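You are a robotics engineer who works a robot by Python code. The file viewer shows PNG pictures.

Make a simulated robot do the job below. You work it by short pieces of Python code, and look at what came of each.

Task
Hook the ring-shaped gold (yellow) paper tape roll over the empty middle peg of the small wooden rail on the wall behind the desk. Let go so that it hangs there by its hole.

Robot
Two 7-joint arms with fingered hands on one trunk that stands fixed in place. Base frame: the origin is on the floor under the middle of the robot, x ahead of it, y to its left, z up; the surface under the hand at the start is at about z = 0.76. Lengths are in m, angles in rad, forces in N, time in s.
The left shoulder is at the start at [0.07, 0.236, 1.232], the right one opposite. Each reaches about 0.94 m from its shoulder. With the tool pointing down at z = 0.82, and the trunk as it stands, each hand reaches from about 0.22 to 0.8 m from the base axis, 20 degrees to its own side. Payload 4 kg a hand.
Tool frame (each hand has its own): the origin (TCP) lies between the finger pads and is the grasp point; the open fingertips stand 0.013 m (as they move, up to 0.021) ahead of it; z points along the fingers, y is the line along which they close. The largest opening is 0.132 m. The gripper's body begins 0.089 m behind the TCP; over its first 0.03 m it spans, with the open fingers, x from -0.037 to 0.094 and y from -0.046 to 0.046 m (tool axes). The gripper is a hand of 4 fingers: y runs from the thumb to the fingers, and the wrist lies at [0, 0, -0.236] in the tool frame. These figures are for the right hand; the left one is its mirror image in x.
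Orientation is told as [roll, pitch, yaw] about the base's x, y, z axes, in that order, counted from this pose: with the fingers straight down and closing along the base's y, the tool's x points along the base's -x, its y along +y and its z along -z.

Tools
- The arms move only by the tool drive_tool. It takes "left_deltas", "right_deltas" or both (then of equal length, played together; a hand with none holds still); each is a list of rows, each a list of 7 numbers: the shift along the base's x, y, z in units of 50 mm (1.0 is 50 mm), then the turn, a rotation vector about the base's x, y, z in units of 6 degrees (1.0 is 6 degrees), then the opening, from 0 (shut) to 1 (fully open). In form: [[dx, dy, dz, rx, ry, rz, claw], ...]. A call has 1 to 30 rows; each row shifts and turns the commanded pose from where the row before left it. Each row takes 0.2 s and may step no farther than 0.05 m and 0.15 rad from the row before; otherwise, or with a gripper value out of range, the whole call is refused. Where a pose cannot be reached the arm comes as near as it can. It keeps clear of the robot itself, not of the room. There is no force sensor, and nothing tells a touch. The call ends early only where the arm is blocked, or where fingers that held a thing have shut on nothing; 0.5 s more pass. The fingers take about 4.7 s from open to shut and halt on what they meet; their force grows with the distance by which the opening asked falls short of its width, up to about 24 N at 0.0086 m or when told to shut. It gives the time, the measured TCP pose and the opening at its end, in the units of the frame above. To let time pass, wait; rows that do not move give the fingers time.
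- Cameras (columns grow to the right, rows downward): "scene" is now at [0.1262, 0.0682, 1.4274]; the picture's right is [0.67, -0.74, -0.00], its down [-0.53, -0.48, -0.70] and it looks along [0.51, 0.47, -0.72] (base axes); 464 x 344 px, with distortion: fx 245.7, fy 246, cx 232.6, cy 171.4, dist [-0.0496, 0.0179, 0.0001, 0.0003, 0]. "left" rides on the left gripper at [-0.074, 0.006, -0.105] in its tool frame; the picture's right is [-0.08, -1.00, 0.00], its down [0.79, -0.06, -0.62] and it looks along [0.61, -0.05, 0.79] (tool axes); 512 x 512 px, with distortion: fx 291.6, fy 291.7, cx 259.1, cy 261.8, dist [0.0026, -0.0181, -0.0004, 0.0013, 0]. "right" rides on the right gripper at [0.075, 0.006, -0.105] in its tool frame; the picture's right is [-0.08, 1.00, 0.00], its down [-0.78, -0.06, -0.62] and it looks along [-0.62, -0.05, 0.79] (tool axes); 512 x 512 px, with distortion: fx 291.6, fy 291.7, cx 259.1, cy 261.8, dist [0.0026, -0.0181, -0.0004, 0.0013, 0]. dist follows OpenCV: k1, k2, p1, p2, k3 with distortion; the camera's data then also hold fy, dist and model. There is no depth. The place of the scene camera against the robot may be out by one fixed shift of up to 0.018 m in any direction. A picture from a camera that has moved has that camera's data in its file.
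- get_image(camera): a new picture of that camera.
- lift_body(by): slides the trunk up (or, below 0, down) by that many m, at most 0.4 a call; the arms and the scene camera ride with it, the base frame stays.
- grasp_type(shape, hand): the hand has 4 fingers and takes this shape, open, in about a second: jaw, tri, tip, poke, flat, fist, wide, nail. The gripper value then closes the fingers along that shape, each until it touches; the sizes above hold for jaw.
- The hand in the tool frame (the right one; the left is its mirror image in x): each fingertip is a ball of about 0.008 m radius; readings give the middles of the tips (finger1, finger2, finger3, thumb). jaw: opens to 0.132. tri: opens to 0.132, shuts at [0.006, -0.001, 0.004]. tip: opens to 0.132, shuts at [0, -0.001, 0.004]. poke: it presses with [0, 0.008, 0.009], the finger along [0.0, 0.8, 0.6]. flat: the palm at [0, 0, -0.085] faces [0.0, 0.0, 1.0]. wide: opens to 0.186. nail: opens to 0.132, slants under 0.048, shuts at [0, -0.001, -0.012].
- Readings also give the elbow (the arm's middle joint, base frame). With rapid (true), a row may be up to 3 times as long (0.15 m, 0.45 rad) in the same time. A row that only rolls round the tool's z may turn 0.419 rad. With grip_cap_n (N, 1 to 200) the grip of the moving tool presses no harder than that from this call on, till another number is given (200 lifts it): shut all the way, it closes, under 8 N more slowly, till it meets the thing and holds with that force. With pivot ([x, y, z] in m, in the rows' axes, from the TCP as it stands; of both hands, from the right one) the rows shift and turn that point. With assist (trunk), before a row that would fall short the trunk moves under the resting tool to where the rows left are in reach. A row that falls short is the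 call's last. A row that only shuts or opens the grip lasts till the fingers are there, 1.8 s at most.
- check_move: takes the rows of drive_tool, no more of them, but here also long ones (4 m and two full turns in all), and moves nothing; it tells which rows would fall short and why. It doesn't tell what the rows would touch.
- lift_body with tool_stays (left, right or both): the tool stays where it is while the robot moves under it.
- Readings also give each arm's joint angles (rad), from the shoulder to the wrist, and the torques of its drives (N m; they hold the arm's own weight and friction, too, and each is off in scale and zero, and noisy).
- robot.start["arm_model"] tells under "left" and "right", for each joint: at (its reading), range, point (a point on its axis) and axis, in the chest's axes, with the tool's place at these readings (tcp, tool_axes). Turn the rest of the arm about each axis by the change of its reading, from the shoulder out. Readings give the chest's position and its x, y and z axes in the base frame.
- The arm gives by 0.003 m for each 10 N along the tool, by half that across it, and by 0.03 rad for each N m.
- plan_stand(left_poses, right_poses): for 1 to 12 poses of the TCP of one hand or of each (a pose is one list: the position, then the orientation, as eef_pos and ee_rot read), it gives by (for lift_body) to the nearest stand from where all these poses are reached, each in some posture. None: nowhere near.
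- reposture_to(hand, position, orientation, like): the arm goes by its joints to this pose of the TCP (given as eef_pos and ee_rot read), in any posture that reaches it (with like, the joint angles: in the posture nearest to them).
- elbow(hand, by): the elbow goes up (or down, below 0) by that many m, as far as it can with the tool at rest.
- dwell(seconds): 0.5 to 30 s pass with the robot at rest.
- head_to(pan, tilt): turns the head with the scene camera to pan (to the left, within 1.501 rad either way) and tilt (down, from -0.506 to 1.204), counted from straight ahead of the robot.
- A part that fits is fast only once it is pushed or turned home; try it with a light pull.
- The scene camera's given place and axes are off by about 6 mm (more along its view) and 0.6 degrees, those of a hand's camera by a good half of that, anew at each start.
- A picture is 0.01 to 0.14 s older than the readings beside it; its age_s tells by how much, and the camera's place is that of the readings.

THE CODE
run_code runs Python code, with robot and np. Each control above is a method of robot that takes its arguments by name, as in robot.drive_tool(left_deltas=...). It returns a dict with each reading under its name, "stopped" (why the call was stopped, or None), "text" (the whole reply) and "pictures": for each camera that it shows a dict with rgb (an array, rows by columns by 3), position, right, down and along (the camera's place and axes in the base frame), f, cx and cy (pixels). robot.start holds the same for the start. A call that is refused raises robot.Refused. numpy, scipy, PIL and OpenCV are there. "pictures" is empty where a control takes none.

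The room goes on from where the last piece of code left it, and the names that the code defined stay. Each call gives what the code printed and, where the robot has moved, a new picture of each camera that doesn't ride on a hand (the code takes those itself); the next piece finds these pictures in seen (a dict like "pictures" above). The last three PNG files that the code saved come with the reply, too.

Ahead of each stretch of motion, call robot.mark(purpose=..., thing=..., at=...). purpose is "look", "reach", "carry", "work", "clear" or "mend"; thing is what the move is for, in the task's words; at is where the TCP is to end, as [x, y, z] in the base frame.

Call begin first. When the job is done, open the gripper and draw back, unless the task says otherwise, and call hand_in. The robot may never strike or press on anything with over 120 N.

Request:
begin()

```text
The code runs in /workdir/runs/start0.
time: 0.0
left_eef_pos: [0.3753, 0.4212, 1.1608]
left_ee_rot: [-0.002, 0.003, 0.002]
left_finger_gap: 0.1314
left_shape: jaw
left_fingertips: [[-0.0221, 0.0745, 0.0054], [0.0001, 0.0742, 0.005], [0.0241, 0.0742, 0.0052], [-0.0008, -0.0768, 0.0032]]
left_joint angles: [0.11, 2.41, 0.084, 2.091, -1.237, 0.808, -2.489]
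left_joint torques: [7.45, 10.35, 5.96, -5.92, -0.04, -0.07, 0.09]
left_elbow: [0.0731, 0.4654, 1.4977]
right_eef_pos: [0.5549, 0.0705, 1.1328]
right_ee_rot: [-0.003, 0.001, 0.002]
right_finger_gap: 0.132
right_shape: jaw
right_fingertips: [[0.0233, 0.0742, 0.0046], [0.0008, 0.0744, 0.0042], [-0.0225, 0.0743, 0.005], [0.0002, -0.0744, 0.0041]]
right_joint angles: [2.215, -0.18, -1.981, 1.061, -1.461, 0.801, 1.15]
right_joint torques: [20.16, 5.68, 5.56, -5.62, -0.14, 0.18, 0.01]
right_elbow: [0.3493, -0.1447, 1.4203]
trunk travel left (down, up): [-0.712, 0.228]
chest position: [0.003, 0.0014, 1.2321]
chest axes: [[1.0, 0.0004, -0.0029], [-0.0004, 1.0, -0.0019], [0.0029, 0.0019, 1.0]]
head pan, tilt: [0.737, 0.799]
at 0 s; pictures: scene
```

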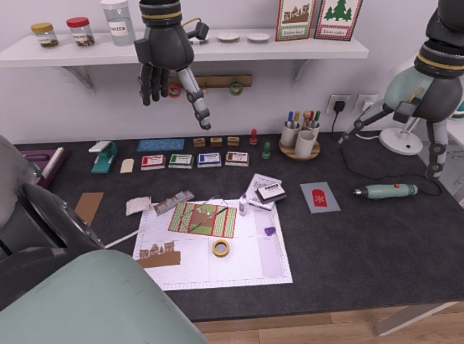

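```python
from PIL import Image
import cv2, json
print(robot.start.keys())
print(robot.start['arm_model'])
def save(p,name,scale=1,crop=None):
    im=Image.fromarray(np.asarray(p['rgb']).astype(np.uint8))
    if crop: im=im.crop(crop)
    if scale!=1: im=im.resize((int(im.width*scale),int(im.height*scale)),Image.LANCZOS)
    im.save(name)
P={}
for c in ['scene','left','right']:
    r=robot.get_image(camera=c)
    p=r['pictures'][c]; P[c]=p
    print(c,{k:v for k,v in p.items() if k!='rgb'})
save(P['scene'],'s.png',3); save(P['left'],'l.png',2); save(P['right'],'r.png',2)
```

```text
dict_keys(['stopped', 'text', 'time', 'left_eef_pos', 'left_ee_rot', 'left_finger_gap', 'left_shape', 'left_fingertips', 'left_joint angles', 'left_joint torques', 'left_elbow', 'right_eef_pos', 'right_ee_rot', 'right_finger_gap', 'right_shape', 'right_fingertips', 'right_joint angles', 'right_joint torques', 'right_elbow', 'trunk travel left (down, up)', 'chest position', 'chest axes', 'head pan, tilt', 'pictures', 'arm_model'])
{'left': {'at': [0.10926, 2.41065, 0.08378, 2.09073, -1.23691, 0.80756, -2.48814], 'range': [[-1.15192, 2.96706], [-0.40143, 2.56563], [-2.56563, 2.56563], [0.03491, 2.51327], [-1.46608, 1.46608], [-2.00713, 2.00713], [-3.00197, 3.00197]], 'point': [[0.0664, 0.1599, 0.0008], [0.0664, 0.2331, 0.0009], [0.0577, 0.3026, 0.0782], [0.0684, 0.4626, 0.2636], [0.3323, 0.3718, 0.2238], [0.367, 0.417, 0.1699], [0.3673, 0.4171, 0.1149]], 'axis': [[0.0, -1.0, -0.0019], [0.9937, -0.0002, 0.1119], [0.0833, -0.6662, -0.7411], [0.1575, 0.7432, -0.6503], [-0.4165, -0.5471, -0.7261], [-0.7943, 0.6075, -0.0021], [-0.0047, -0.0027, 1.0]], 'slides': [False, False, False, False, False, False, False], 'tcp': [0.3681, 0.4176, -0.0665], 'tool_axes': [[-1.0, -0.0006, -0.0047], [-0.0006, 1.0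, 0.0027], [0.0047, 0.0027, -1.0]]}, 'right': {'at': [2.215, -0.18012, -1.98025, 1.06168, -1.46014, 0.80111, 1.1507], 'range': [[-1.15192, 2.96706], [-0.40143, 2.56563], [-2.56563, 2.56563], [0.03491, 2.51327], [-1.46608, 1.46608], [-2.00713, 2.00713], [-3.00197, 3.00197]], 'point': [[0.0664, -0.1646, 0.0002], [0.0664, -0.2379, 0.0], [0.1482, -0.2193, 0.0619], [0.3425, -0.1477, 0.1931], [0.4962, 0.0886, 0.1953], [0.5479, 0.0657, 0.1409], [0.5482, 0.0659, 0.0859]], 'axis': [[0.0, -1.0, -0.0019], [0.6029, 0.0015, -0.7978], [0.7849, 0.1779, 0.5935], [-0.6099, 0.3904, 0.6896], [0.6323, -0.2849, 0.7205], [0.4074, 0.9132, 0.0036], [0.0046, 0.0019, -1.0]], 'slides': [False, False, False, False, False, False, False], 'tcp': [0.549, 0.0662, -0.0955], 'tool_axes': [[-1.0, -0.0005, -0.0046], [-0.0005, 1.0, 0.0019], [0.0046, 0.0019, -1.0]]}}
scene {'position': array([0.1262, 0.0682, 1.4274]), 'right': array([ 6.718e-01, -7.408e-01, -5.000e-04]), 'down': array([-0.5328, -0.4827, -0.6951]), 'along': array([ 0.5147,  0.4672, -0.7189]), 'f': 245.7, 'cx': 232.6, 'cy': 171.4, 'fy': 246.0, 'dist': array([-0.0496,  0.0179,  0.0001,  0.0003,  0.    ]), 'model': 'radial', 'age_s': 0.039}
left {'position': array([0.4486, 0.4275, 1.2659]), 'right': array([ 0.0797, -0.9968,  0.0011]), 'down': array([-0.7827, -0.0619,  0.6194]), 'along': array([-0.6174, -0.0503, -0.785 ]), 'f': 291.6, 'cx': 259.1, 'cy': 261.8, 'fy': 291.7, 'dist': array([ 0.0026, -0.0181, -0.0004,  0.0013,  0.    ]), 'model': 'radial', 'age_s': 0.045}
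right {'position': array([0.4828, 0.0782, 1.2372]), 'right': array([ 0.0769,  0.9971, -0.001 ]), 'down': array([ 0.7857, -0.0599,  0.6157]), 'along': array([ 0.6138, -0.0481, -0.788 ]), 'f': 291.6, 'cx': 259.1, 'cy': 261.8, 'fy': 291.7, 'dist': array([ 0.0026, -0.0181, -0.0004,  0.0013,  0.    ]), 'model': 'radial', 'age_s': 0.034}
at 0 s; pictures: s.png, l.png, r.png
```

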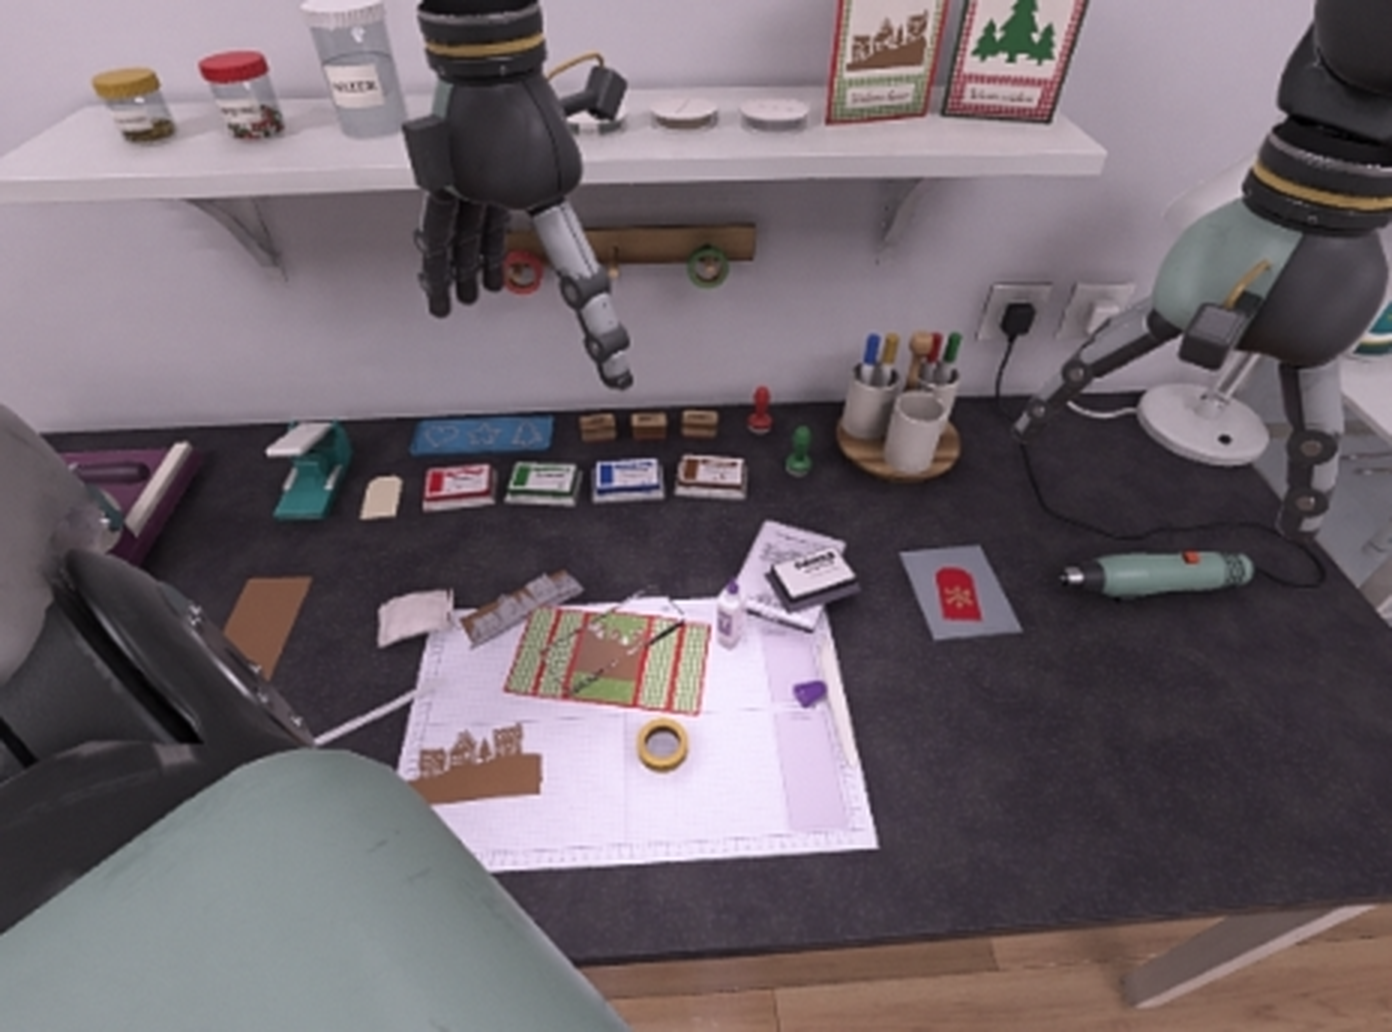

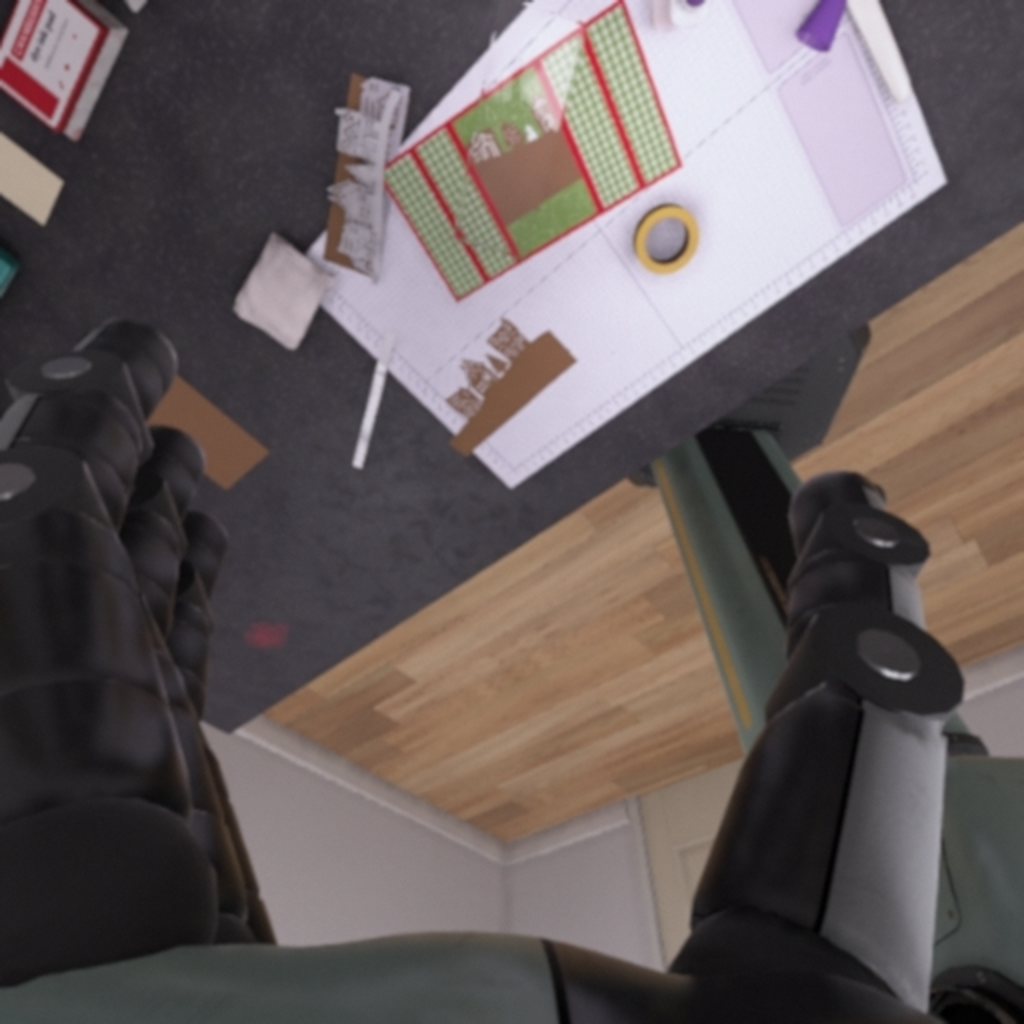

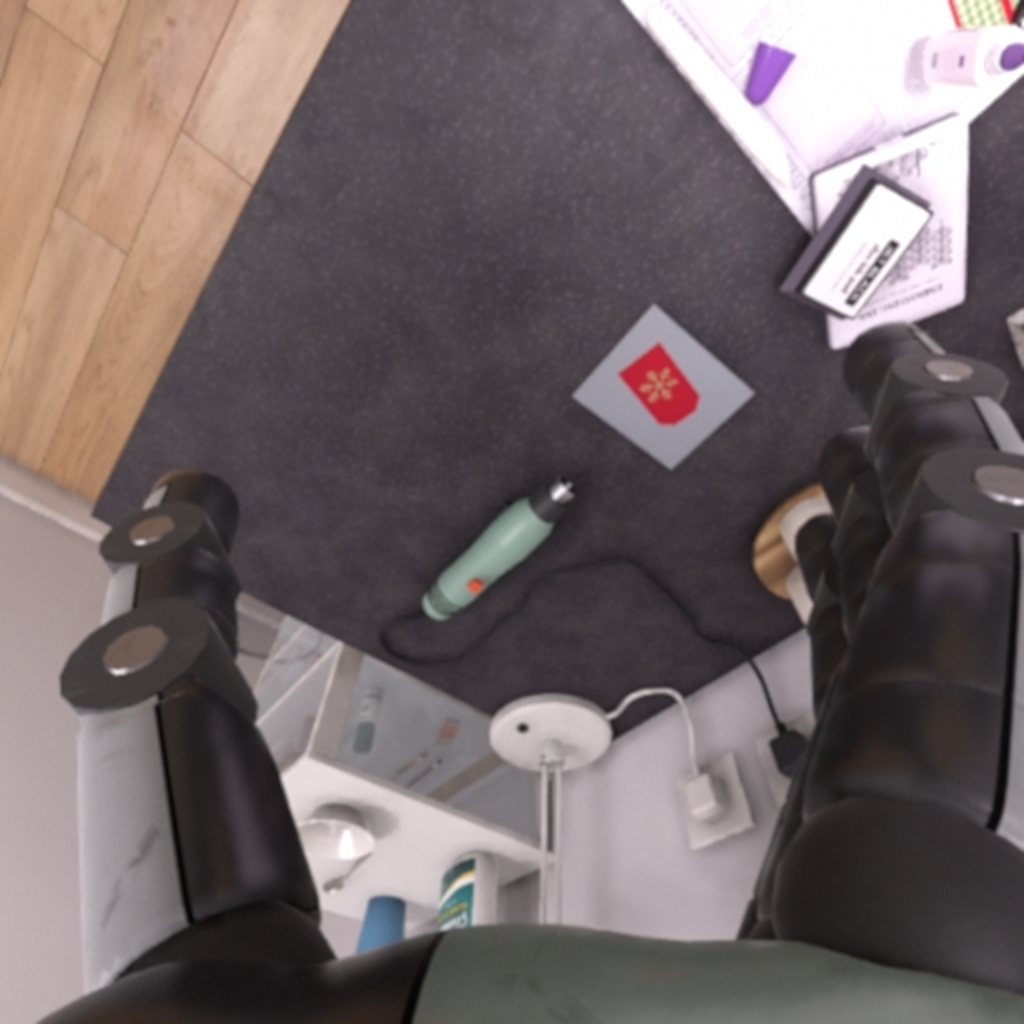

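```python
from scipy.spatial.transform import Rotation as Rot
def ray(p,u,v):
    K=np.array([[p['f'],0,p['cx']],[0,p.get('fy',p['f']),p['cy']],[0,0,1.]])
    x,y=cv2.undistortPoints(np.array([[[u,v]]],float),K,np.array(p['dist'],float))[0,0]
    d=x*np.array(p['right'])+y*np.array(p['down'])+np.array(p['along'])
    return np.array(p['position']),d/np.linalg.norm(d)
def onz(p,u,v,z):
    o,d=ray(p,u,v); return o+d*(z-o[2])/d[2]
def onplane(p,u,v,n,c):
    o,d=ray(p,u,v); return o+d*(c-o@n)/(d@n)
def proj(p,X):
    X=np.atleast_2d(X)-np.array(p['position'])
    C=np.stack([X@np.array(p['right']),X@np.array(p['down']),X@np.array(p['along'])],1)
    K=np.array([[p['f'],0,p['cx']],[0,p.get('fy',p['f']),p['cy']],[0,0,1.]])
    return cv2.projectPoints(C,np.zeros(3),np.zeros(3),K,np.array(p['dist'],float))[0][:,0]
def tri(rs):
    A=np.zeros((3,3));b=np.zeros(3)
    for o,d in rs:
        M=np.eye(3)-np.outer(d,d);A+=M;b+=M@o
    X=np.linalg.solve(A,b)
    return X,[float(np.linalg.norm(np.cross(X-o,d))) for o,d in rs]
def avg(c,n=8):
    ps=[robot.get_image(camera=c)['pictures'][c] for i in range(n)]
    p=dict(ps[-1]); p['rgb']=np.mean([q['rgb'].astype(float) for q in ps],0); return p
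S0=avg('scene'); L0=avg('left')
save(S0,'a.png',10,(155,60,265,110))
save(S0,'b.png',16,(200,228,242,268))
save(L0,'c.png',12,(305,92,361,148))
print(tri([ray(S0,220.5,248),ray(L0,333,119.5)]))
for uv in [(50,433),(400,416),(830,402),(1100,391)]:
    print('back',onz(S0,uv[0]/3,uv[1]/3,.76))
for uv in [(600,966),(1000,936),(1380,903)]:
    print('front',onz(S0,uv[0]/3,uv[1]/3,.76))
```

```text
(array([0.34807723, 0.30902315, 0.77933631]), [0.0052763950024183786, 0.005276395002418351])
back [0.09138604 1.31305577 0.76      ]
back [0.45956344 0.95825332 0.76      ]
back [0.9064784  0.51192955 0.76      ]
back [1.21011685 0.22239716 0.76      ]
front [0.17955559 0.22271532 0.76      ]
front [ 0.41396944 -0.00559607  0.76      ]
front [ 0.65333676 -0.23850212  0.76      ]
at 0 s; pictures: a.png, b.png, c.png
```

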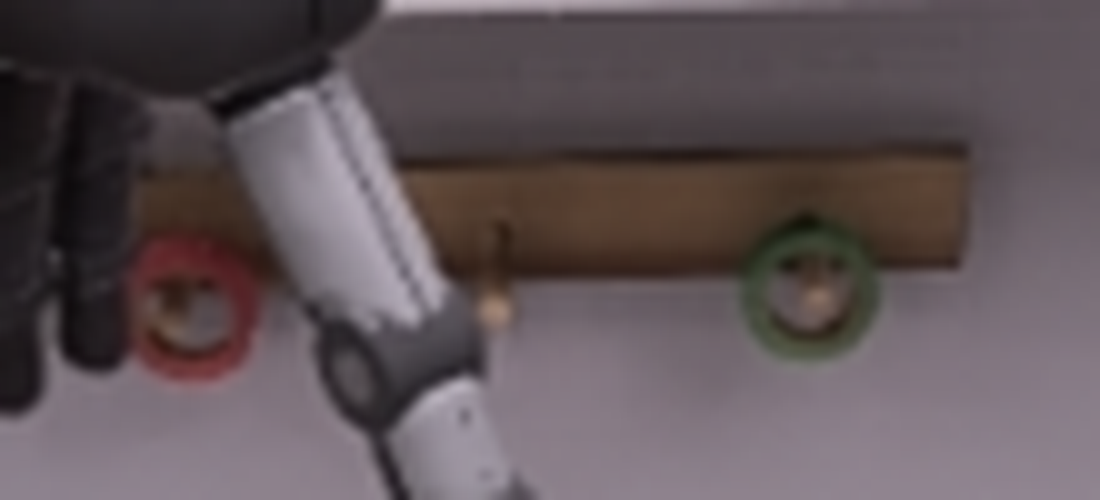

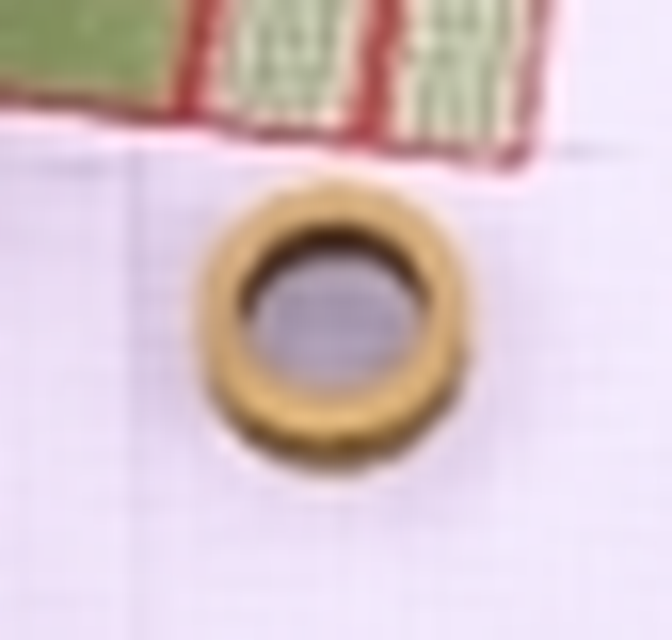

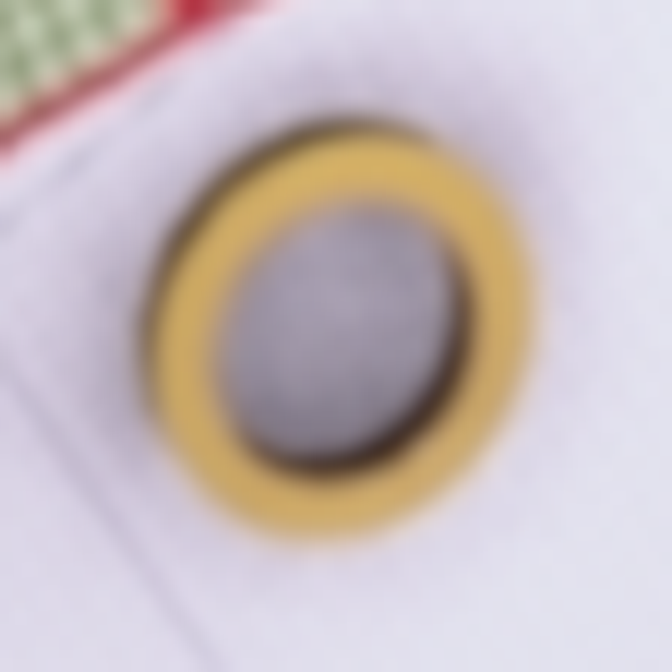

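```python
np.set_printoptions(precision=4,suppress=True,linewidth=160)
R0=avg('right')
# scene(3x) vs left (2x)
f=lambda uv,s:((uv[0]+.5)/s-.5,(uv[1]+.5)/s-.5)
prs=[((878,848),(946,181)),((700,714),(681,165)),((504,692),(459,300)),((711,624),(624,1)),((541,793),(577,361)),((541,755),(550,331)),((312,577),(177,377)),((393,516),(45,225))]
for a,b in prs:
    print(tri([ray(S0,*f(a,3)),ray(L0,*f(b,2))]), onz(S0,*f(a,3),.762),onz(L0,*f(b,2),.762))
prs=[((900,551),(653,305)),((980,545),(755,394)),((1022,631),(671,469)),((934,639),(573,396))]
for a,b in prs:
    print(tri([ray(S0,*f(a,3)),ray(R0,*f(b,2))]), onz(S0,*f(a,3),.762),onz(R0,*f(b,2),.762))
# roll
def c2(uv,s,o): return ((uv[0]+.5)/s-.5+o[0],(uv[1]+.5)/s-.5+o[1])
def fitc(pts):
    pts=np.array(pts)[:,:2]
    A=np.c_[2*pts,np.ones(len(pts))];b=(pts**2).sum(1)
    x=np.linalg.lstsq(A,b,rcond=None)[0]
    return x[:2],np.sqrt(x[2]+x[:2]@x[:2])
out=[(360,131),(470,167),(538,300),(490,460),(320,545),(200,490),(157,370),(220,203)]
inn=[(360,197),(440,225),(477,320),(430,432),(320,483),(243,445),(215,370),(260,243)]
for z in [.77,.78]:
    print(fitc([onz(L0,*c2(q,12,(305,92)),z) for q in out]),fitc([onz(L0,*c2(q,12,(305,92)),z) for q in inn]))
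n=np.array([.698,.716,0]);n/=np.linalg.norm(n); t=np.array([n[1],-n[0],0])
for nm,uv in [('pegroot',(497,230)),('pegtip',(495,313)),('railTR',(968,155)),('railBR',(960,268)),('greenL',(742,290)),('greenR',(882,290))]:
    for c in [1.0,.985,.96,.94,.92]:
        X=onplane(S0,*c2(uv,10,(155,60)),n,c); print(nm,c,X,X@t)
for nm,uv in [('shelf back R',(1066,115)),('shelf front R',(1106,152)),('shelf front R bottom',(1100,172)),('shelf back L',(85,107)),('bracketL',(283,282)),('bracketR',(880,262))]:
    for c in [1.0,.9,.86,.82]:
        X=onplane(S0,*f(uv,3),n,c); print(nm,c,X,X@t)
```

```text
(array([0.4058, 0.1075, 0.7709]), [0.003180402811766325, 0.0031804028117662676]) [0.4067 0.1098 0.762 ] [0.4075 0.0994 0.762 ]
(array([0.3978, 0.3079, 0.773 ]), [0.00407636514616073, 0.004076365146160827]) [0.399  0.3144 0.762 ] [0.3998 0.3025 0.762 ]
(array([0.285 , 0.4694, 0.7683]), [0.0072454202757330785, 0.007245420275733246]) [0.282  0.4795 0.762 ] [0.2885 0.4648 0.762 ]
(array([0.4826, 0.3676, 0.7806]), [0.005050173766089173, 0.005050173766089152]) [0.4884 0.379  0.762 ] [0.4881 0.362  0.762 ]
(array([0.2417, 0.362 , 0.7683]), [0.005036932297062678, 0.005036932297062616]) [0.2394 0.3688 0.762 ] [0.243  0.3578 0.762 ]
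(array([0.2661, 0.3898, 0.7691]), [0.006024279308868175, 0.006024279308868137]) [0.2636 0.398  0.762 ] [0.2683 0.3852 0.762 ]
(array([0.2182, 0.7009, 0.8157]), [0.009784856043733595, 0.009784856043733837]) [0.2222 0.7701 0.762 ] [0.1992 0.7226 0.762 ]
(array([0.3327, 0.7696, 0.7855]), [0.006386860990283379, 0.006386860990283253]) [0.3417 0.7865 0.762 ] [0.3232 0.7938 0.762 ]
(array([0.5783, 0.1841, 0.9262]), [0.043965507144641786, 0.0439655071446418]) [0.7208 0.281  0.762 ] [0.6398 0.1731 0.762 ]
(array([0.6296, 0.1864, 0.9356]), [0.011712398051729401, 0.011712398051729314]) [0.7949 0.2134 0.762 ] [0.7241 0.2674 0.762 ]
(array([0.7246, 0.1502, 0.8034]), [0.050347564082111766, 0.05034756408211176]) [0.7101 0.1185 0.762 ] [0.7971 0.2004 0.762 ]
(array([0.7476, 0.1611, 0.6469]), [0.05044566980317384, 0.05044566980317391]) [0.6357 0.1859 0.762 ] [0.7137 0.1079 0.762 ]
(array([0.3491, 0.3022]), np.float64(0.024847248556145143)) (array([0.3495, 0.3026]), np.float64(0.01711019262948327))
(array([0.3511, 0.3048]), np.float64(0.024346194945411535)) (array([0.3515, 0.3052]), np.float64(0.016765159505270046))
pegroot 1.0 [0.6918 0.7221 1.0093] -0.008735635339544332
pegroot 0.985 [0.682  0.7108 1.0166] -0.00784067666514037
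pegroot 0.96 [0.6656 0.6918 1.0287] -0.006349078874467059
pegroot 0.94 [0.6525 0.6767 1.0384] -0.005155800641928395
pegroot 0.92 [0.6394 0.6615 1.0481] -0.003962522409389808
pegtip 1.0 [0.6894 0.7245 0.9764] -0.012126885591069949
pegtip 0.985 [0.6796 0.7131 0.9842] -0.011172987712887435
pegtip 0.96 [0.6633 0.6941 0.9973] -0.009583157915916714
pegtip 0.94 [0.6502 0.6789 1.0077] -0.008311294078340104
pegtip 0.92 [0.6372 0.6637 1.0182] -0.007039430240763536
railTR 1.0 [0.8156 0.6015 1.0327] 0.16411566216080722
railTR 0.985 [0.8036 0.5922 1.0396] 0.1620065022679773
railTR 0.96 [0.7836 0.5768 1.051 ] 0.15849123577992755
railTR 0.94 [0.7676 0.5644 1.0602] 0.15567902258948774
railTR 0.92 [0.7517 0.5521 1.0693] 0.15286680939904793
railBR 1.0 [0.8151 0.602  0.9888] 0.1634067783025826
railBR 0.985 [0.8031 0.5927 0.9964] 0.1613099386595356
railBR 0.96 [0.7831 0.5772 1.0091] 0.15781520592112405
railBR 0.94 [0.7672 0.5649 1.0193] 0.1550194197303947
railBR 0.92 [0.7512 0.5525 1.0294] 0.1522236335396656
greenL 1.0 [0.7562 0.6594 0.9825] 0.08118360896086228
greenL 0.985 [0.7452 0.6491 0.9902] 0.08051579040847726
greenL 0.96 [0.727  0.632  1.0031] 0.07940275948783544
greenL 0.94 [0.7124 0.6183 1.0134] 0.07851233475132209
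greenL 0.92 [0.6978 0.6046 1.0237] 0.07762191001480867
greenR 1.0 [0.7941 0.6224 0.9808] 0.13416137393449035
greenR 0.985 [0.7825 0.6128 0.9885] 0.13257281316200434
greenR 0.96 [0.7632 0.5967 1.0015] 0.12992521187452744
greenR 0.94 [0.7477 0.5839 1.0118] 0.12780713084454584
greenR 0.92 [0.7322 0.571  1.0222] 0.12568904981456433
shelf back R 1.0 [1.064  0.3593 1.1559] 0.5111211322239245
shelf back R 0.9 [0.9554 0.3255 1.1873] 0.45685419410979944
shelf back R 0.86 [0.9119 0.312  1.1999] 0.4351474188641496
shelf back R 0.82 [0.8684 0.2986 1.2125] 0.41344064361849947
shelf front R 1.0 [1.1094 0.315  1.1151] 0.5745410581382122
shelf front R 0.9 [0.9955 0.2864 1.1512] 0.5129259550704774
shelf front R 0.86 [0.95   0.275  1.1657] 0.48827991384338354
shelf front R 0.82 [0.9044 0.2635 1.1802] 0.4636338726162896
shelf front R bottom 1.0 [1.1107 0.3138 1.0919] 0.5762342141259458
shelf front R bottom 0.9 [0.9966 0.2854 1.1308] 0.5144229331328871
shelf front R bottom 0.86 [0.951  0.274  1.1464] 0.4896984207356636
shelf front R bottom 0.82 [0.9053 0.2626 1.1619] 0.4649739083384402
shelf back L 1.0 [0.3057 1.0985 1.1882] -0.5479331911476001
shelf back L 0.9 [0.2849 0.9792 1.216 ] -0.4794925456312263
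shelf back L 0.86 [0.2766 0.9314 1.227 ] -0.4521162874246768
shelf back L 0.82 [0.2683 0.8837 1.2381] -0.42474002921812726
bracketL 1.0 [0.3959 1.0106 0.9827] -0.42199288593706896
bracketL 0.9 [0.3646 0.9014 1.0342] -0.368144344142886
bracketL 0.86 [0.3521 0.8578 1.0548] -0.34660492742521287
bracketL 0.82 [0.3396 0.8141 1.0754] -0.3250655107075396
bracketR 1.0 [0.9322 0.4878 0.9818] 0.32697613881567456
bracketR 0.9 [0.8388 0.4392 1.0334] 0.2940452046062837
bracketR 0.86 [0.8014 0.4197 1.0541] 0.2808728309225274
bracketR 0.82 [0.7641 0.4003 1.0747] 0.26770045723877106
at 0 s; pictures: none, as the robot has not moved
```

```python
RB=np.diag([-1.,1,-1])
def Rtool(rpy): return Rot.from_euler('xyz',rpy).as_matrix()@RB
def rpyof(R): return Rot.from_matrix(R@RB.T).as_euler('xyz')
def row(dp,rv,g): return [*(np.array(dp)/.05).tolist(),*(np.array(rv)/np.radians(6)).tolist(),float(g)]
yaw=np.arctan2(n[1],n[0]);print(yaw)
p0=np.array(robot.start['left_eef_pos'])
pg=np.array([.350,.303,.785])
up=np.array([0,0,1.])
pre=n*.82+t*(-.008)+up*1.01
rows=[row(pg+up*.08-p0,[0,0,yaw],.6),row(-up*.08,[0,0,0],.6),row(up*.08,[0,0,0],.6),row(pre-pg-up*.08,t*np.pi/2,.6),row(n*.14,[0,0,0],.6)]
for k in [2,4,5]:
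    r=robot.check_move(left_deltas=rows[:k]);print(r['text'])
print(r.keys())
AM=robot.start['arm_model']['left']
def fk(q,chest=np.array(robot.start['chest position']),CA=np.array(robot.start['chest axes'])):
    R=np.eye(3);T=np.zeros(3);pts=[]
    for i in range(7):
        a=np.array(AM['axis'][i]);p=np.array(AM['point'][i])
        pts.append(R@p+T)
        Ri=Rot.from_rotvec(a/np.linalg.norm(a)*(q[i]-AM['at'][i])).as_matrix()
        T=R@(p-Ri@p)+T;R=R@Ri
    tcp=R@np.array(AM['tcp'])+T
    return chest+CA.T@tcp, CA.T@R@np.array(AM['tool_axes']).T,[chest+CA.T@p for p in pts]
print(fk(robot.start['left_joint angles']))
```

```text
0.7981273202580508
every row is in reach
left fingertips at the last pose, as now bent (base frame): [[0.311, 0.371, 0.782], [0.295, 0.354, 0.782], [0.279, 0.338, 0.782], [0.403, 0.25, 0.783]]
left hand would fall short: row 4 (row 4: joint 2, 5 at its end (1 is at the shoulder); short by 0.069 m and 0.297 rad; another posture of the arm reaches the last pose; with assist the robot looks for a place from which the rows are in reach)
left fingertips at the last pose, as now bent (base frame): [[0.515, 0.648, 1.035], [0.515, 0.648, 1.012], [0.516, 0.648, 0.989], [0.622, 0.542, 1.012]]
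left hand would fall short: row 4 (row 4: joint 2, 5 at its end (1 is at the shoulder); short by 0.069 m and 0.297 rad; another posture of the arm reaches the last pose; with assist the robot looks for a place from which the rows are in reach)
left fingertips at the last pose, as now bent (base frame): [[0.613, 0.748, 1.035], [0.613, 0.748, 1.012], [0.613, 0.748, 0.989], [0.72, 0.642, 1.012]]
dict_keys(['stopped', 'text', 'left hand would fall short', 'left fingertips at the last pose, as now bent (base frame)', 'pictures'])
(array([0.3707, 0.4188, 1.1638]), array([[-1.    ,  0.0002,  0.0022],
       [ 0.0002,  1.    , -0.0001],
       [-0.0022, -0.0001, -1.    ]]), [array([0.0693, 0.1613, 1.2324]), array([0.0693, 0.2345, 1.2324]), array([0.0608, 0.3042, 1.3095]), array([0.0718, 0.4647, 1.4945]), array([0.3356, 0.3738, 1.4543]), array([0.3702, 0.4189, 1.4002]), array([0.3703, 0.4188, 1.3452])])
at 0 s; pictures: scene
```

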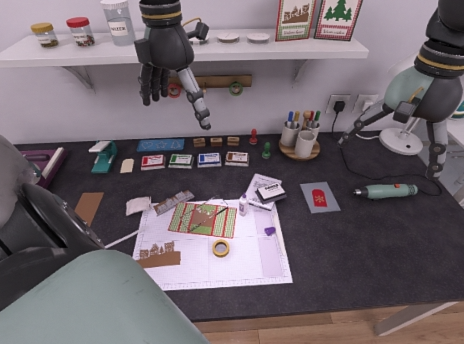

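```python
from scipy.optimize import least_squares
lo,hi=np.array(AM['range']).T
AX=[np.array(a)/np.linalg.norm(a) for a in AM['axis']];PT=[np.array(p) for p in AM['point']]
KX=[np.array([[0,-a[2],a[1]],[a[2],0,-a[0]],[-a[1],a[0],0]]) for a in AX];KX2=[k@k for k in KX]
I3=np.eye(3);TA=np.array(AM['tool_axes']).T;TC=np.array(AM['tcp']);AT=np.array(AM['at'])
def fk(q,chest=np.array(robot.start['chest position']),CA=np.array(robot.start['chest axes'])):
    R=I3;T=np.zeros(3);pts=[];d=np.array(q)-AT;s=np.sin(d);c=1-np.cos(d)
    for i in range(7):
        p=PT[i];pts.append(R@p+T)
        Ri=I3+s[i]*KX[i]+c[i]*KX2[i]
        T=R@(p-Ri@p)+T;R=R@Ri
    return chest+CA.T@(R@TC+T), CA.T@R@TA, chest+np.array(pts)@CA
def ik(p,R,q0,w=1e-3,**kw):
    def res(q):
        a,B,_=fk(q,**kw)
        return np.r_[a-p,.2*(B-R).ravel(),w*(q-q0)]
    s=least_squares(res,np.clip(q0,lo+1e-6,hi-1e-6),bounds=(lo,hi),max_nfev=60)
    return s.x,np.linalg.norm(s.fun[:12])
Rpick=Rtool([0,0,yaw]);Rhang=Rot.from_rotvec(t*np.pi/2).as_matrix()@Rpick
print(Rhang)
rng=np.random.default_rng(0)
def fam(p,R,N=25):
    out=[]
    for i in range(N):
        q,e=ik(p,R,rng.uniform(lo,hi))
        if e<1e-3: out.append(np.r_[q,fk(q)[2][3]])
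    out=np.array(out)
    return out[np.argsort(out[:,-1])] if len(out) else out
print('pick\n',fam(pg,Rpick));print('pre\n',fam(pre,Rhang));print('hang\n',fam(pre+n*.14,Rhang))
```

```text
[[ 0.     -0.7161  0.698 ]
 [ 0.      0.698   0.7161]
 [-1.      0.      0.    ]]
pick
 [[ 0.8717  1.1566 -1.2371  2.1972 -1.4661 -0.3997 -1.3714  0.2037  0.5407  1.1327]
 [ 0.872   1.1566 -1.2374  2.1972 -1.4661 -0.3997 -1.3713  0.2037  0.5406  1.1328]
 [ 0.8725  1.1565 -1.2379  2.1972 -1.4661 -0.3997 -1.3711  0.2038  0.5406  1.1328]
 [ 0.8727  1.1565 -1.2381  2.1971 -1.4661 -0.3996 -1.3711  0.2038  0.5406  1.1328]
 [ 0.9955  1.1691 -1.3887  2.2021 -1.4091 -0.382  -1.3629  0.2102  0.5422  1.1477]
 [ 1.3901  1.1588 -1.8677  2.2158 -1.2338 -0.3313 -1.3328  0.2315  0.5409  1.1933]
 [ 1.8781 -0.4014  2.5131  2.2451  0.7378 -0.2224 -0.8065  0.3888  0.1159  1.3071]
 [ 1.9119 -0.3553  2.5656  2.2478  0.6751 -0.2125 -0.823   0.3908  0.1299  1.3185]
 [ 1.9119 -0.3552  2.5656  2.2477  0.6751 -0.2125 -0.823   0.3908  0.1299  1.3185]]
pre
 [[ 0.0916 -0.0622  0.5168  1.9666  0.3097 -0.3982  1.344   0.1283  0.2284  0.8886]
 [-0.0005  0.1299  0.3423  1.958   0.5    -0.4377  1.4793  0.0987  0.29    0.8892]
 [ 0.119  -0.1065  0.5621  1.9681  0.2628 -0.3913  1.3107  0.137   0.2143  0.8908]
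 [ 0.1949 -0.2094  0.6793  1.9708  0.1472 -0.3794  1.229   0.1599  0.1816  0.8997]
 [ 0.4874  1.221  -1.1928  1.8503  1.4661 -0.9841  2.1733  0.1481  0.5509  1.1083]
 [ 0.4879  1.2211 -1.1933  1.8502  1.4661 -0.9843  2.1735  0.1481  0.5509  1.1084]
 [ 0.4878  1.2211 -1.1933  1.8503  1.4661 -0.9843  2.1734  0.1481  0.5509  1.1084]
 [ 0.4889  1.2214 -1.1946  1.8502  1.4661 -0.9846  2.1739  0.1482  0.551   1.1085]
 [ 0.4896  1.2216 -1.1956  1.8502  1.4661 -0.9848  2.1744  0.1482  0.551   1.1086]
 [ 1.3958 -0.4014  2.217   1.9249 -0.916  -0.5977  0.4705  0.3907  0.122   1.1564]
 [ 1.396  -0.4014  2.2172  1.925  -0.9159 -0.5978  0.4702  0.3907  0.122   1.1564]
 [ 1.4078 -0.394   2.2331  1.9239 -0.9267 -0.6034  0.4624  0.3922  0.1242  1.1597]
 [ 1.8291  1.0306 -2.492   1.8506 -1.4661 -1.6312 -0.9691  0.2642  0.5228  1.258 ]
 [ 1.8297  1.0301 -2.4931  1.8506 -1.4661 -1.6308 -0.9684  0.2643  0.5227  1.2581]
 [ 1.8299  1.0299 -2.4935  1.8505 -1.4661 -1.6307 -0.9681  0.2643  0.5226  1.2581]
 [-1.1519  2.148   0.4245  1.9022 -1.1129 -1.587  -1.2151  0.2639  0.5187  1.2877]
 [-0.9994  2.1961  0.1627  1.9552 -0.5489 -1.5619 -1.6272  0.2604  0.5133  1.3185]
 [-0.9533  2.2507 -0.0168  1.9719 -0.0225 -1.5556 -1.9999  0.2651  0.5051  1.333 ]]
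hang
 [[ 0.3925  0.1677  0.5769  1.4744  0.2132 -0.2987  1.426   0.2236  0.3095  0.9286]
 [ 0.3005  0.3362  0.3633  1.4649  0.3595 -0.3471  1.6457  0.1933  0.3597  0.9313]
 [ 0.4374  0.107   0.6639  1.4768  0.1527 -0.2867  1.3393  0.2372  0.2909  0.9318]
 [ 0.4597  0.0799  0.7051  1.4777  0.1241 -0.2824  1.2991  0.2437  0.2826  0.9341]
 [ 0.4695  0.069   0.7225  1.478   0.1122 -0.2808  1.2821  0.2465  0.2793  0.9352]
 [ 0.5283  0.0092  0.8238  1.4792  0.0432 -0.2752  1.1856  0.2628  0.2608  0.9433]
 [ 0.5719 -0.0283  0.8952  1.4795 -0.0042 -0.2743  1.1194  0.2742  0.2493  0.9504]
 [ 0.2233  0.6276  0.0247  1.4443  0.5577 -0.4709  1.9933  0.1621  0.4392  0.9655]
 [ 0.7118 -0.1181  1.1113  1.4772 -0.141  -0.2849  0.9281  0.3074  0.2216  0.9777]
 [ 0.7293 -0.1267  1.1372  1.4767 -0.1565 -0.2873  0.9058  0.3112  0.219   0.9815]
 [ 0.22    0.7158 -0.0825  1.4379  0.6055 -0.5171  2.0968  0.1574  0.4605  0.9817]
 [ 0.7985 -0.1551  1.2387  1.4743 -0.216  -0.2995  0.8204  0.3257  0.2103  0.997 ]
 [ 0.8506 -0.1715  1.3138  1.4721 -0.2586 -0.3108  0.7583  0.3358  0.2053  1.0092]
 [ 1.1497 -0.1925  1.7373  1.4545 -0.4729 -0.4076  0.4171  0.3839  0.1986  1.0858]
 [ 0.6188  1.1836 -1.0638  1.417   0.7403 -0.8477  2.7606  0.1725  0.5459  1.1136]
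 [ 1.0412  1.2451 -1.6407  1.4229  0.7054 -0.9526  3.002   0.1897  0.5537  1.1593]
 [ 1.0413  1.2451 -1.6407  1.423   0.7053 -0.9526  3.002   0.1897  0.5537  1.1593]
 [ 1.7432  1.154  -2.5656  1.4506  0.5065 -1.102  -2.7847  0.2278  0.5453  1.2332]
 [ 1.7432  1.1539 -2.5656  1.4506  0.5062 -1.1021 -2.7844  0.2278  0.5453  1.2332]
 [ 1.695   0.1162  2.5656  1.4175 -0.7387 -0.7735 -0.3569  0.413   0.2919  1.2487]
 [ 1.695   0.1162  2.5656  1.4175 -0.7387 -0.7734 -0.357   0.413   0.2919  1.2487]
 [-1.1519  2.4724 -0.0246  1.4629 -0.3876 -1.138  -1.4506  0.3304  0.4508  1.3143]]
at 0 s; pictures: none, as the robot has not moved
```

```python
def simpath(q,poses,center=0.0):
    out=[]
    for p,R in poses:
        q,e=ik(p,R,q+center*((lo+hi)/2-q),w=3e-3)
        out.append(np.r_[q,fk(q)[2][3],e])
    return np.array(out)
def interp(pa,Ra,pb,Rb,N):
    rv=Rot.from_matrix(Rb@Ra.T).as_rotvec()
    return [(pa+(pb-pa)*s,Rot.from_rotvec(rv*s).as_matrix()@Ra) for s in np.linspace(0,1,N+1)[1:]]
q0=np.array(robot.start['left_joint angles'])
poses=interp(p0,RB,pg+up*.08,Rpick,10)+interp(pg+up*.08,Rpick,pg,Rpick,2)+interp(pg,Rpick,pg+up*.08,Rpick,2)+interp(pg+up*.08,Rpick,pre,Rhang,12)+interp(pre,Rhang,pre+n*.14,Rhang,3)
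print(simpath(q0,poses));print(simpath(q0,poses,.08))
print(fam(pg,Rpick,120))
```

```text
-0.5998 -0.9591  0.2788  0.4471  1.4129  0.    ]
 [-0.7843  2.5047  0.1896  2.379  -1.0382 -0.7193 -0.8943  0.2908  0.4365  1.4107  0.    ]
 [-0.8361  2.5479  0.1648  2.3388 -1.097  -0.8345 -0.8077  0.3058  0.4247  1.4043  0.    ]
 [-0.9071  2.5656  0.1609  2.2799 -1.2025 -0.9465 -0.7012  0.32    0.4197  1.3891  0.    ]
 [-0.994   2.5656  0.1722  2.1987 -1.3481 -1.0523 -0.5709  0.3328  0.4194  1.3669  0.0001]
 [-1.0736  2.5656  0.1684  2.0949 -1.4661 -1.1449 -0.4558  0.3426  0.4195  1.3455  0.0024]
 [-1.1166  2.5656  0.1318  1.9784 -1.4661 -1.2244 -0.4408  0.3467  0.4204  1.3332  0.01  ]
 [-1.1519  2.1492  0.4239  1.9017 -1.1176 -1.5862 -1.2095  0.2642  0.5185  1.2878  0.0003]
 [-1.0949  2.3924  0.1399  1.7666 -0.9072 -1.3856 -1.1249  0.3122  0.468   1.3226  0.0001]
 [-1.1265  2.5307 -0.0207  1.6189 -0.699  -1.2246 -1.1373  0.3393  0.4345  1.3261  0.    ]
 [-1.1519  2.4741 -0.0259  1.4631 -0.3902 -1.1373 -1.4465  0.3307  0.4504  1.3144  0.0002]]
[[ 0.0735  2.3729  0.0806  2.1546 -1.1734  0.7331 -2.3211  0.082   0.4743  1.4855  0.    ]
 [ 0.0413  2.3421  0.0786  2.2221 -1.1192  0.6597 -2.159   0.0905  0.4819  1.4774  0.    ]
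 [-0.008   2.3175  0.0801  2.2796 -1.067   0.5806 -2.0059  0.1025  0.4878  1.4699  0.    ]
 [-0.0756  2.2998  0.0869  2.3268 -1.0157  0.4959 -1.861   0.1181  0.4919  1.4628  0.    ]
 [-0.1616  2.2904  0.1002  2.3635 -0.9641  0.4064 -1.7233  0.1373  0.4938  1.4556  0.    ]
 [-0.265   2.2907  0.1202  2.3894 -0.9112  0.3134 -1.5924  0.1601  0.4933  1.448   0.    ]
 [-0.3828  2.3016  0.1459  2.4042 -0.8567  0.2188 -1.4675  0.1859  0.4902  1.439   0.    ]
 [-0.5104  2.3234  0.1756  2.4078 -0.801   0.1251 -1.348   0.2141  0.4845  1.4279  0.    ]
 [-0.6426  2.355   0.2072  2.4005 -0.7454  0.035  -1.2332  0.2436  0.476   1.414   0.    ]
 [-0.7747  2.3947  0.2388  2.3825 -0.6917 -0.0489 -1.1224  0.2729  0.4652  1.3968  0.    ]
 [-0.9204  2.4199  0.2402  2.3234 -0.6222 -0.132  -1.145   0.2992  0.4586  1.369   0.    ]
 [-1.0616  2.4498  0.2456  2.2522 -0.5513 -0.1955 -1.1683  0.3219  0.4504  1.3385  0.    ]
 [-0.9132  2.4437  0.2187  2.3242 -0.5941 -0.1291 -1.1393  0.3021  0.4527  1.3734  0.    ]
 [-0.7612  2.4401  0.1988  2.3839 -0.637  -0.0442 -1.1141  0.2773  0.4541  1.4061  0.    ]
 [-0.7192  2.4704  0.1775  2.4048 -0.6754 -0.1395 -1.0894  0.274   0.4464  1.4192  0.    ]
 [-0.6949  2.5019  0.1596  2.4188 -0.7143 -0.2417 -1.0611  0.2734  0.438   1.4288  0.    ]
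 [-0.688   2.5341  0.1435  2.425  -0.7545 -0.3507 -1.0274  0.276   0.4293  1.4349  0.    ]
 [-0.6982  2.5656  0.1287  2.4222 -0.7989 -0.4653 -0.9861  0.2818  0.4205  1.4372  0.    ]
 [-0.7287  2.5656  0.1365  2.408  -0.8834 -0.5869 -0.9399  0.288   0.4203  1.4307  0.    ]
 [-0.774   2.5656  0.1439  2.3812 -0.9755 -0.7099 -0.8802  0.2968  0.4201  1.4207  0.    ]
 [-0.8336  2.5656  0.1516  2.3395 -1.0798 -0.8311 -0.8026  0.3077  0.4199  1.4069  0.    ]
 [-0.907   2.5656  0.1608  2.2799 -1.2022 -0.9465 -0.7014  0.32    0.4197  1.3891  0.0001]
 [-0.9939  2.5656  0.1721  2.1987 -1.3477 -1.0523 -0.5713  0.3327  0.4194  1.3669  0.0001]
 [-1.0735  2.5656  0.1684  2.0949 -1.4661 -1.1448 -0.4558  0.3426  0.4195  1.3455  0.0024]
 [-1.1166  2.5656  0.1318  1.9784 -1.4661 -1.2244 -0.4408  0.3467  0.4204  1.3332  0.01  ]
 [-1.1519  2.1491  0.4239  1.9018 -1.1171 -1.5862 -1.21    0.2642  0.5185  1.2878  0.0003]
 [-1.0941  2.3915  0.1396  1.7671 -0.9035 -1.386  -1.129   0.3119  0.4683  1.3227  0.0001]
 [-1.1263  2.5302 -0.0206  1.619  -0.6982 -1.2248 -1.1385  0.3392  0.4346  1.3262  0.    ]
 [-1.1519  2.4742 -0.0261  1.4631 -0.3904 -1.1373 -1.4462  0.3308  0.4503  1.3144  0.0002]]
[[ 0.8715  1.1566 -1.2369  2.1971 -1.4661 -0.3997 -1.3716  0.2037  0.5407  1.1327]
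 [ 0.8717  1.1566 -1.237   2.1971 -1.4661 -0.3998 -1.3715  0.2037  0.5407  1.1327]
 [ 0.8719  1.1566 -1.2372  2.1972 -1.4661 -0.3997 -1.3714  0.2037  0.5406  1.1328]
 [ 0.8721  1.1566 -1.2375  2.1972 -1.4661 -0.3997 -1.3713  0.2037  0.5406  1.1328]
 [ 0.8721  1.1566 -1.2375  2.1972 -1.4661 -0.3997 -1.3713  0.2037  0.5406  1.1328]
 [ 0.8721  1.1566 -1.2375  2.1972 -1.4661 -0.3997 -1.3713  0.2037  0.5406  1.1328]
 [ 0.8723  1.1565 -1.2377  2.1972 -1.4661 -0.3997 -1.3712  0.2038  0.5406  1.1328]
 [ 0.8723  1.1566 -1.2376  2.1971 -1.4661 -0.3996 -1.3713  0.2038  0.5406  1.1328]
 [ 0.8724  1.1565 -1.2378  2.1971 -1.4661 -0.3996 -1.3712  0.2038  0.5406  1.1328]
 [ 0.8724  1.1565 -1.2378  2.1972 -1.4661 -0.3997 -1.3712  0.2038  0.5406  1.1328]
 [ 0.8727  1.1565 -1.2382  2.1972 -1.4661 -0.3996 -1.371   0.2038  0.5406  1.1328]
 [ 0.8727  1.1565 -1.2381  2.1972 -1.4661 -0.3996 -1.371   0.2038  0.5406  1.1328]
 [ 0.9228  1.1626 -1.2998  2.1992 -1.4423 -0.3922 -1.3678  0.2064  0.5414  1.139 ]
 [ 1.0301  1.1711 -1.4307  2.2033 -1.3937 -0.3772 -1.3606  0.212   0.5425  1.1518]
 [ 1.2265  1.1723 -1.6686  2.2102 -1.3077 -0.3519 -1.3464  0.2223  0.5426  1.1742]
 [ 1.2956  1.1683 -1.7524  2.2125 -1.2771 -0.3433 -1.3409  0.2261  0.5421  1.1822]
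 [ 1.3149  1.1667 -1.7759  2.2132 -1.2684 -0.3408 -1.3394  0.2272  0.5419  1.1844]
 [ 1.3691  1.1614 -1.8421  2.2151 -1.2436 -0.334  -1.3348  0.2303  0.5412  1.1908]
 [ 1.4469  1.1507 -1.9376  2.2178 -1.2065 -0.3239 -1.3276  0.235   0.5398  1.2004]
 [ 1.5637  1.1272 -2.0836  2.2221 -1.1458 -0.3082 -1.3152  0.243   0.5366  1.2157]
 [ 1.6524  1.1017 -2.1973  2.2256 -1.0937 -0.2951 -1.3041  0.2499  0.533   1.2286]
 [ 1.7137  1.0789 -2.2782  2.2282 -1.0532 -0.2854 -1.295   0.2554  0.5295  1.2385]
 [ 1.8725  0.9906 -2.5019  2.2361 -0.9193 -0.256  -1.264   0.2736  0.5149  1.2695]
 [ 1.9137  0.9567 -2.5656  2.2386 -0.8735 -0.2468 -1.2527  0.2798  0.5087  1.2796]
 [ 1.9137  0.9567 -2.5656  2.2386 -0.8735 -0.2468 -1.2527  0.2798  0.5087  1.2796]
 [ 1.9137  0.9566 -2.5656  2.2386 -0.8735 -0.2468 -1.2526  0.2799  0.5087  1.2796]
 [ 1.9137  0.9566 -2.5656  2.2386 -0.8735 -0.2468 -1.2526  0.2799  0.5087  1.2796]
 [ 1.9137  0.9566 -2.5656  2.2386 -0.8735 -0.2467 -1.2526  0.2799  0.5087  1.2796]
 [-1.1519  2.2689  0.447   2.2437 -0.7664 -0.227  -1.2257  0.2942  0.4921  1.3015]
 [-1.1517  2.2691  0.4466  2.2437 -0.7661 -0.2269 -1.2257  0.2942  0.492   1.3016]
 [ 1.8781 -0.4014  2.5131  2.2451  0.7377 -0.2223 -0.8065  0.3888  0.1159  1.3071]
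 [ 1.8781 -0.4014  2.5132  2.2451  0.7377 -0.2223 -0.8065  0.3888  0.1159  1.3071]
 [ 1.8781 -0.4014  2.5132  2.2451  0.7377 -0.2223 -0.8065  0.3888  0.1159  1.3071]
 [ 1.8781 -0.4014  2.5132  2.2451  0.7376 -0.2223 -0.8064  0.3888  0.1159  1.3071]
 [ 1.8781 -0.4014  2.5133  2.2451  0.7376 -0.2223 -0.8064  0.3888  0.1159  1.3071]
 [ 1.8782 -0.4014  2.5133  2.245   0.7375 -0.2222 -0.8064  0.3888  0.1159  1.3071]
 [ 1.9114 -0.3561  2.5648  2.2477  0.6762 -0.2126 -0.8226  0.3908  0.1296  1.3183]
 [ 1.9117 -0.3555  2.5654  2.2477  0.6754 -0.2126 -0.8228  0.3908  0.1298  1.3184]
 [ 1.9118 -0.3554  2.5654  2.2477  0.6754 -0.2125 -0.8229  0.3908  0.1298  1.3185]
 [ 1.9118 -0.3554  2.5655  2.2478  0.6753 -0.2126 -0.8229  0.3908  0.1298  1.3185]
 [ 1.9119 -0.3553  2.5656  2.2477  0.6752 -0.2125 -0.8229  0.3908  0.1299  1.3185]
 [ 1.9119 -0.3553  2.5656  2.2477  0.6751 -0.2124 -0.8229  0.3908  0.1299  1.3185]
 [ 1.9119 -0.3552  2.5656  2.2478  0.6751 -0.2125 -0.823   0.3908  0.1299  1.3185]
 [-1.0859  2.3849  0.3099  2.2495 -0.6272 -0.2054 -1.1887  0.3124  0.4662  1.3267]
 [-1.0691  2.4275  0.2669  2.2513 -0.5772 -0.1988 -1.1753  0.3187  0.4559  1.3346]
 [-1.0685  2.4294  0.2651  2.2514 -0.5751 -0.1985 -1.1747  0.319   0.4555  1.335 ]
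 [-1.0641  2.4419  0.253   2.2519 -0.5605 -0.1966 -1.1708  0.3208  0.4524  1.3372]
 [-1.042   2.523   0.1804  2.2547 -0.4672 -0.186  -1.1451  0.332   0.4315  1.3501]
 [-1.0337  2.5656  0.1451  2.256  -0.4186 -0.1813 -1.1316  0.3376  0.4201  1.356 ]
 [-1.0337  2.5656  0.1451  2.2561 -0.4187 -0.1814 -1.1315  0.3376  0.4201  1.356 ]
 [-1.0337  2.5656  0.1451  2.256  -0.4187 -0.1813 -1.1316  0.3376  0.4201  1.356 ]
 [-1.0337  2.5656  0.1449  2.256  -0.4185 -0.1814 -1.1316  0.3376  0.4201  1.356 ]
 [-1.0336  2.5656  0.145   2.256  -0.4186 -0.1813 -1.1316  0.3376  0.4201  1.356 ]]
at 0 s; pictures: none, as the robot has not moved
```

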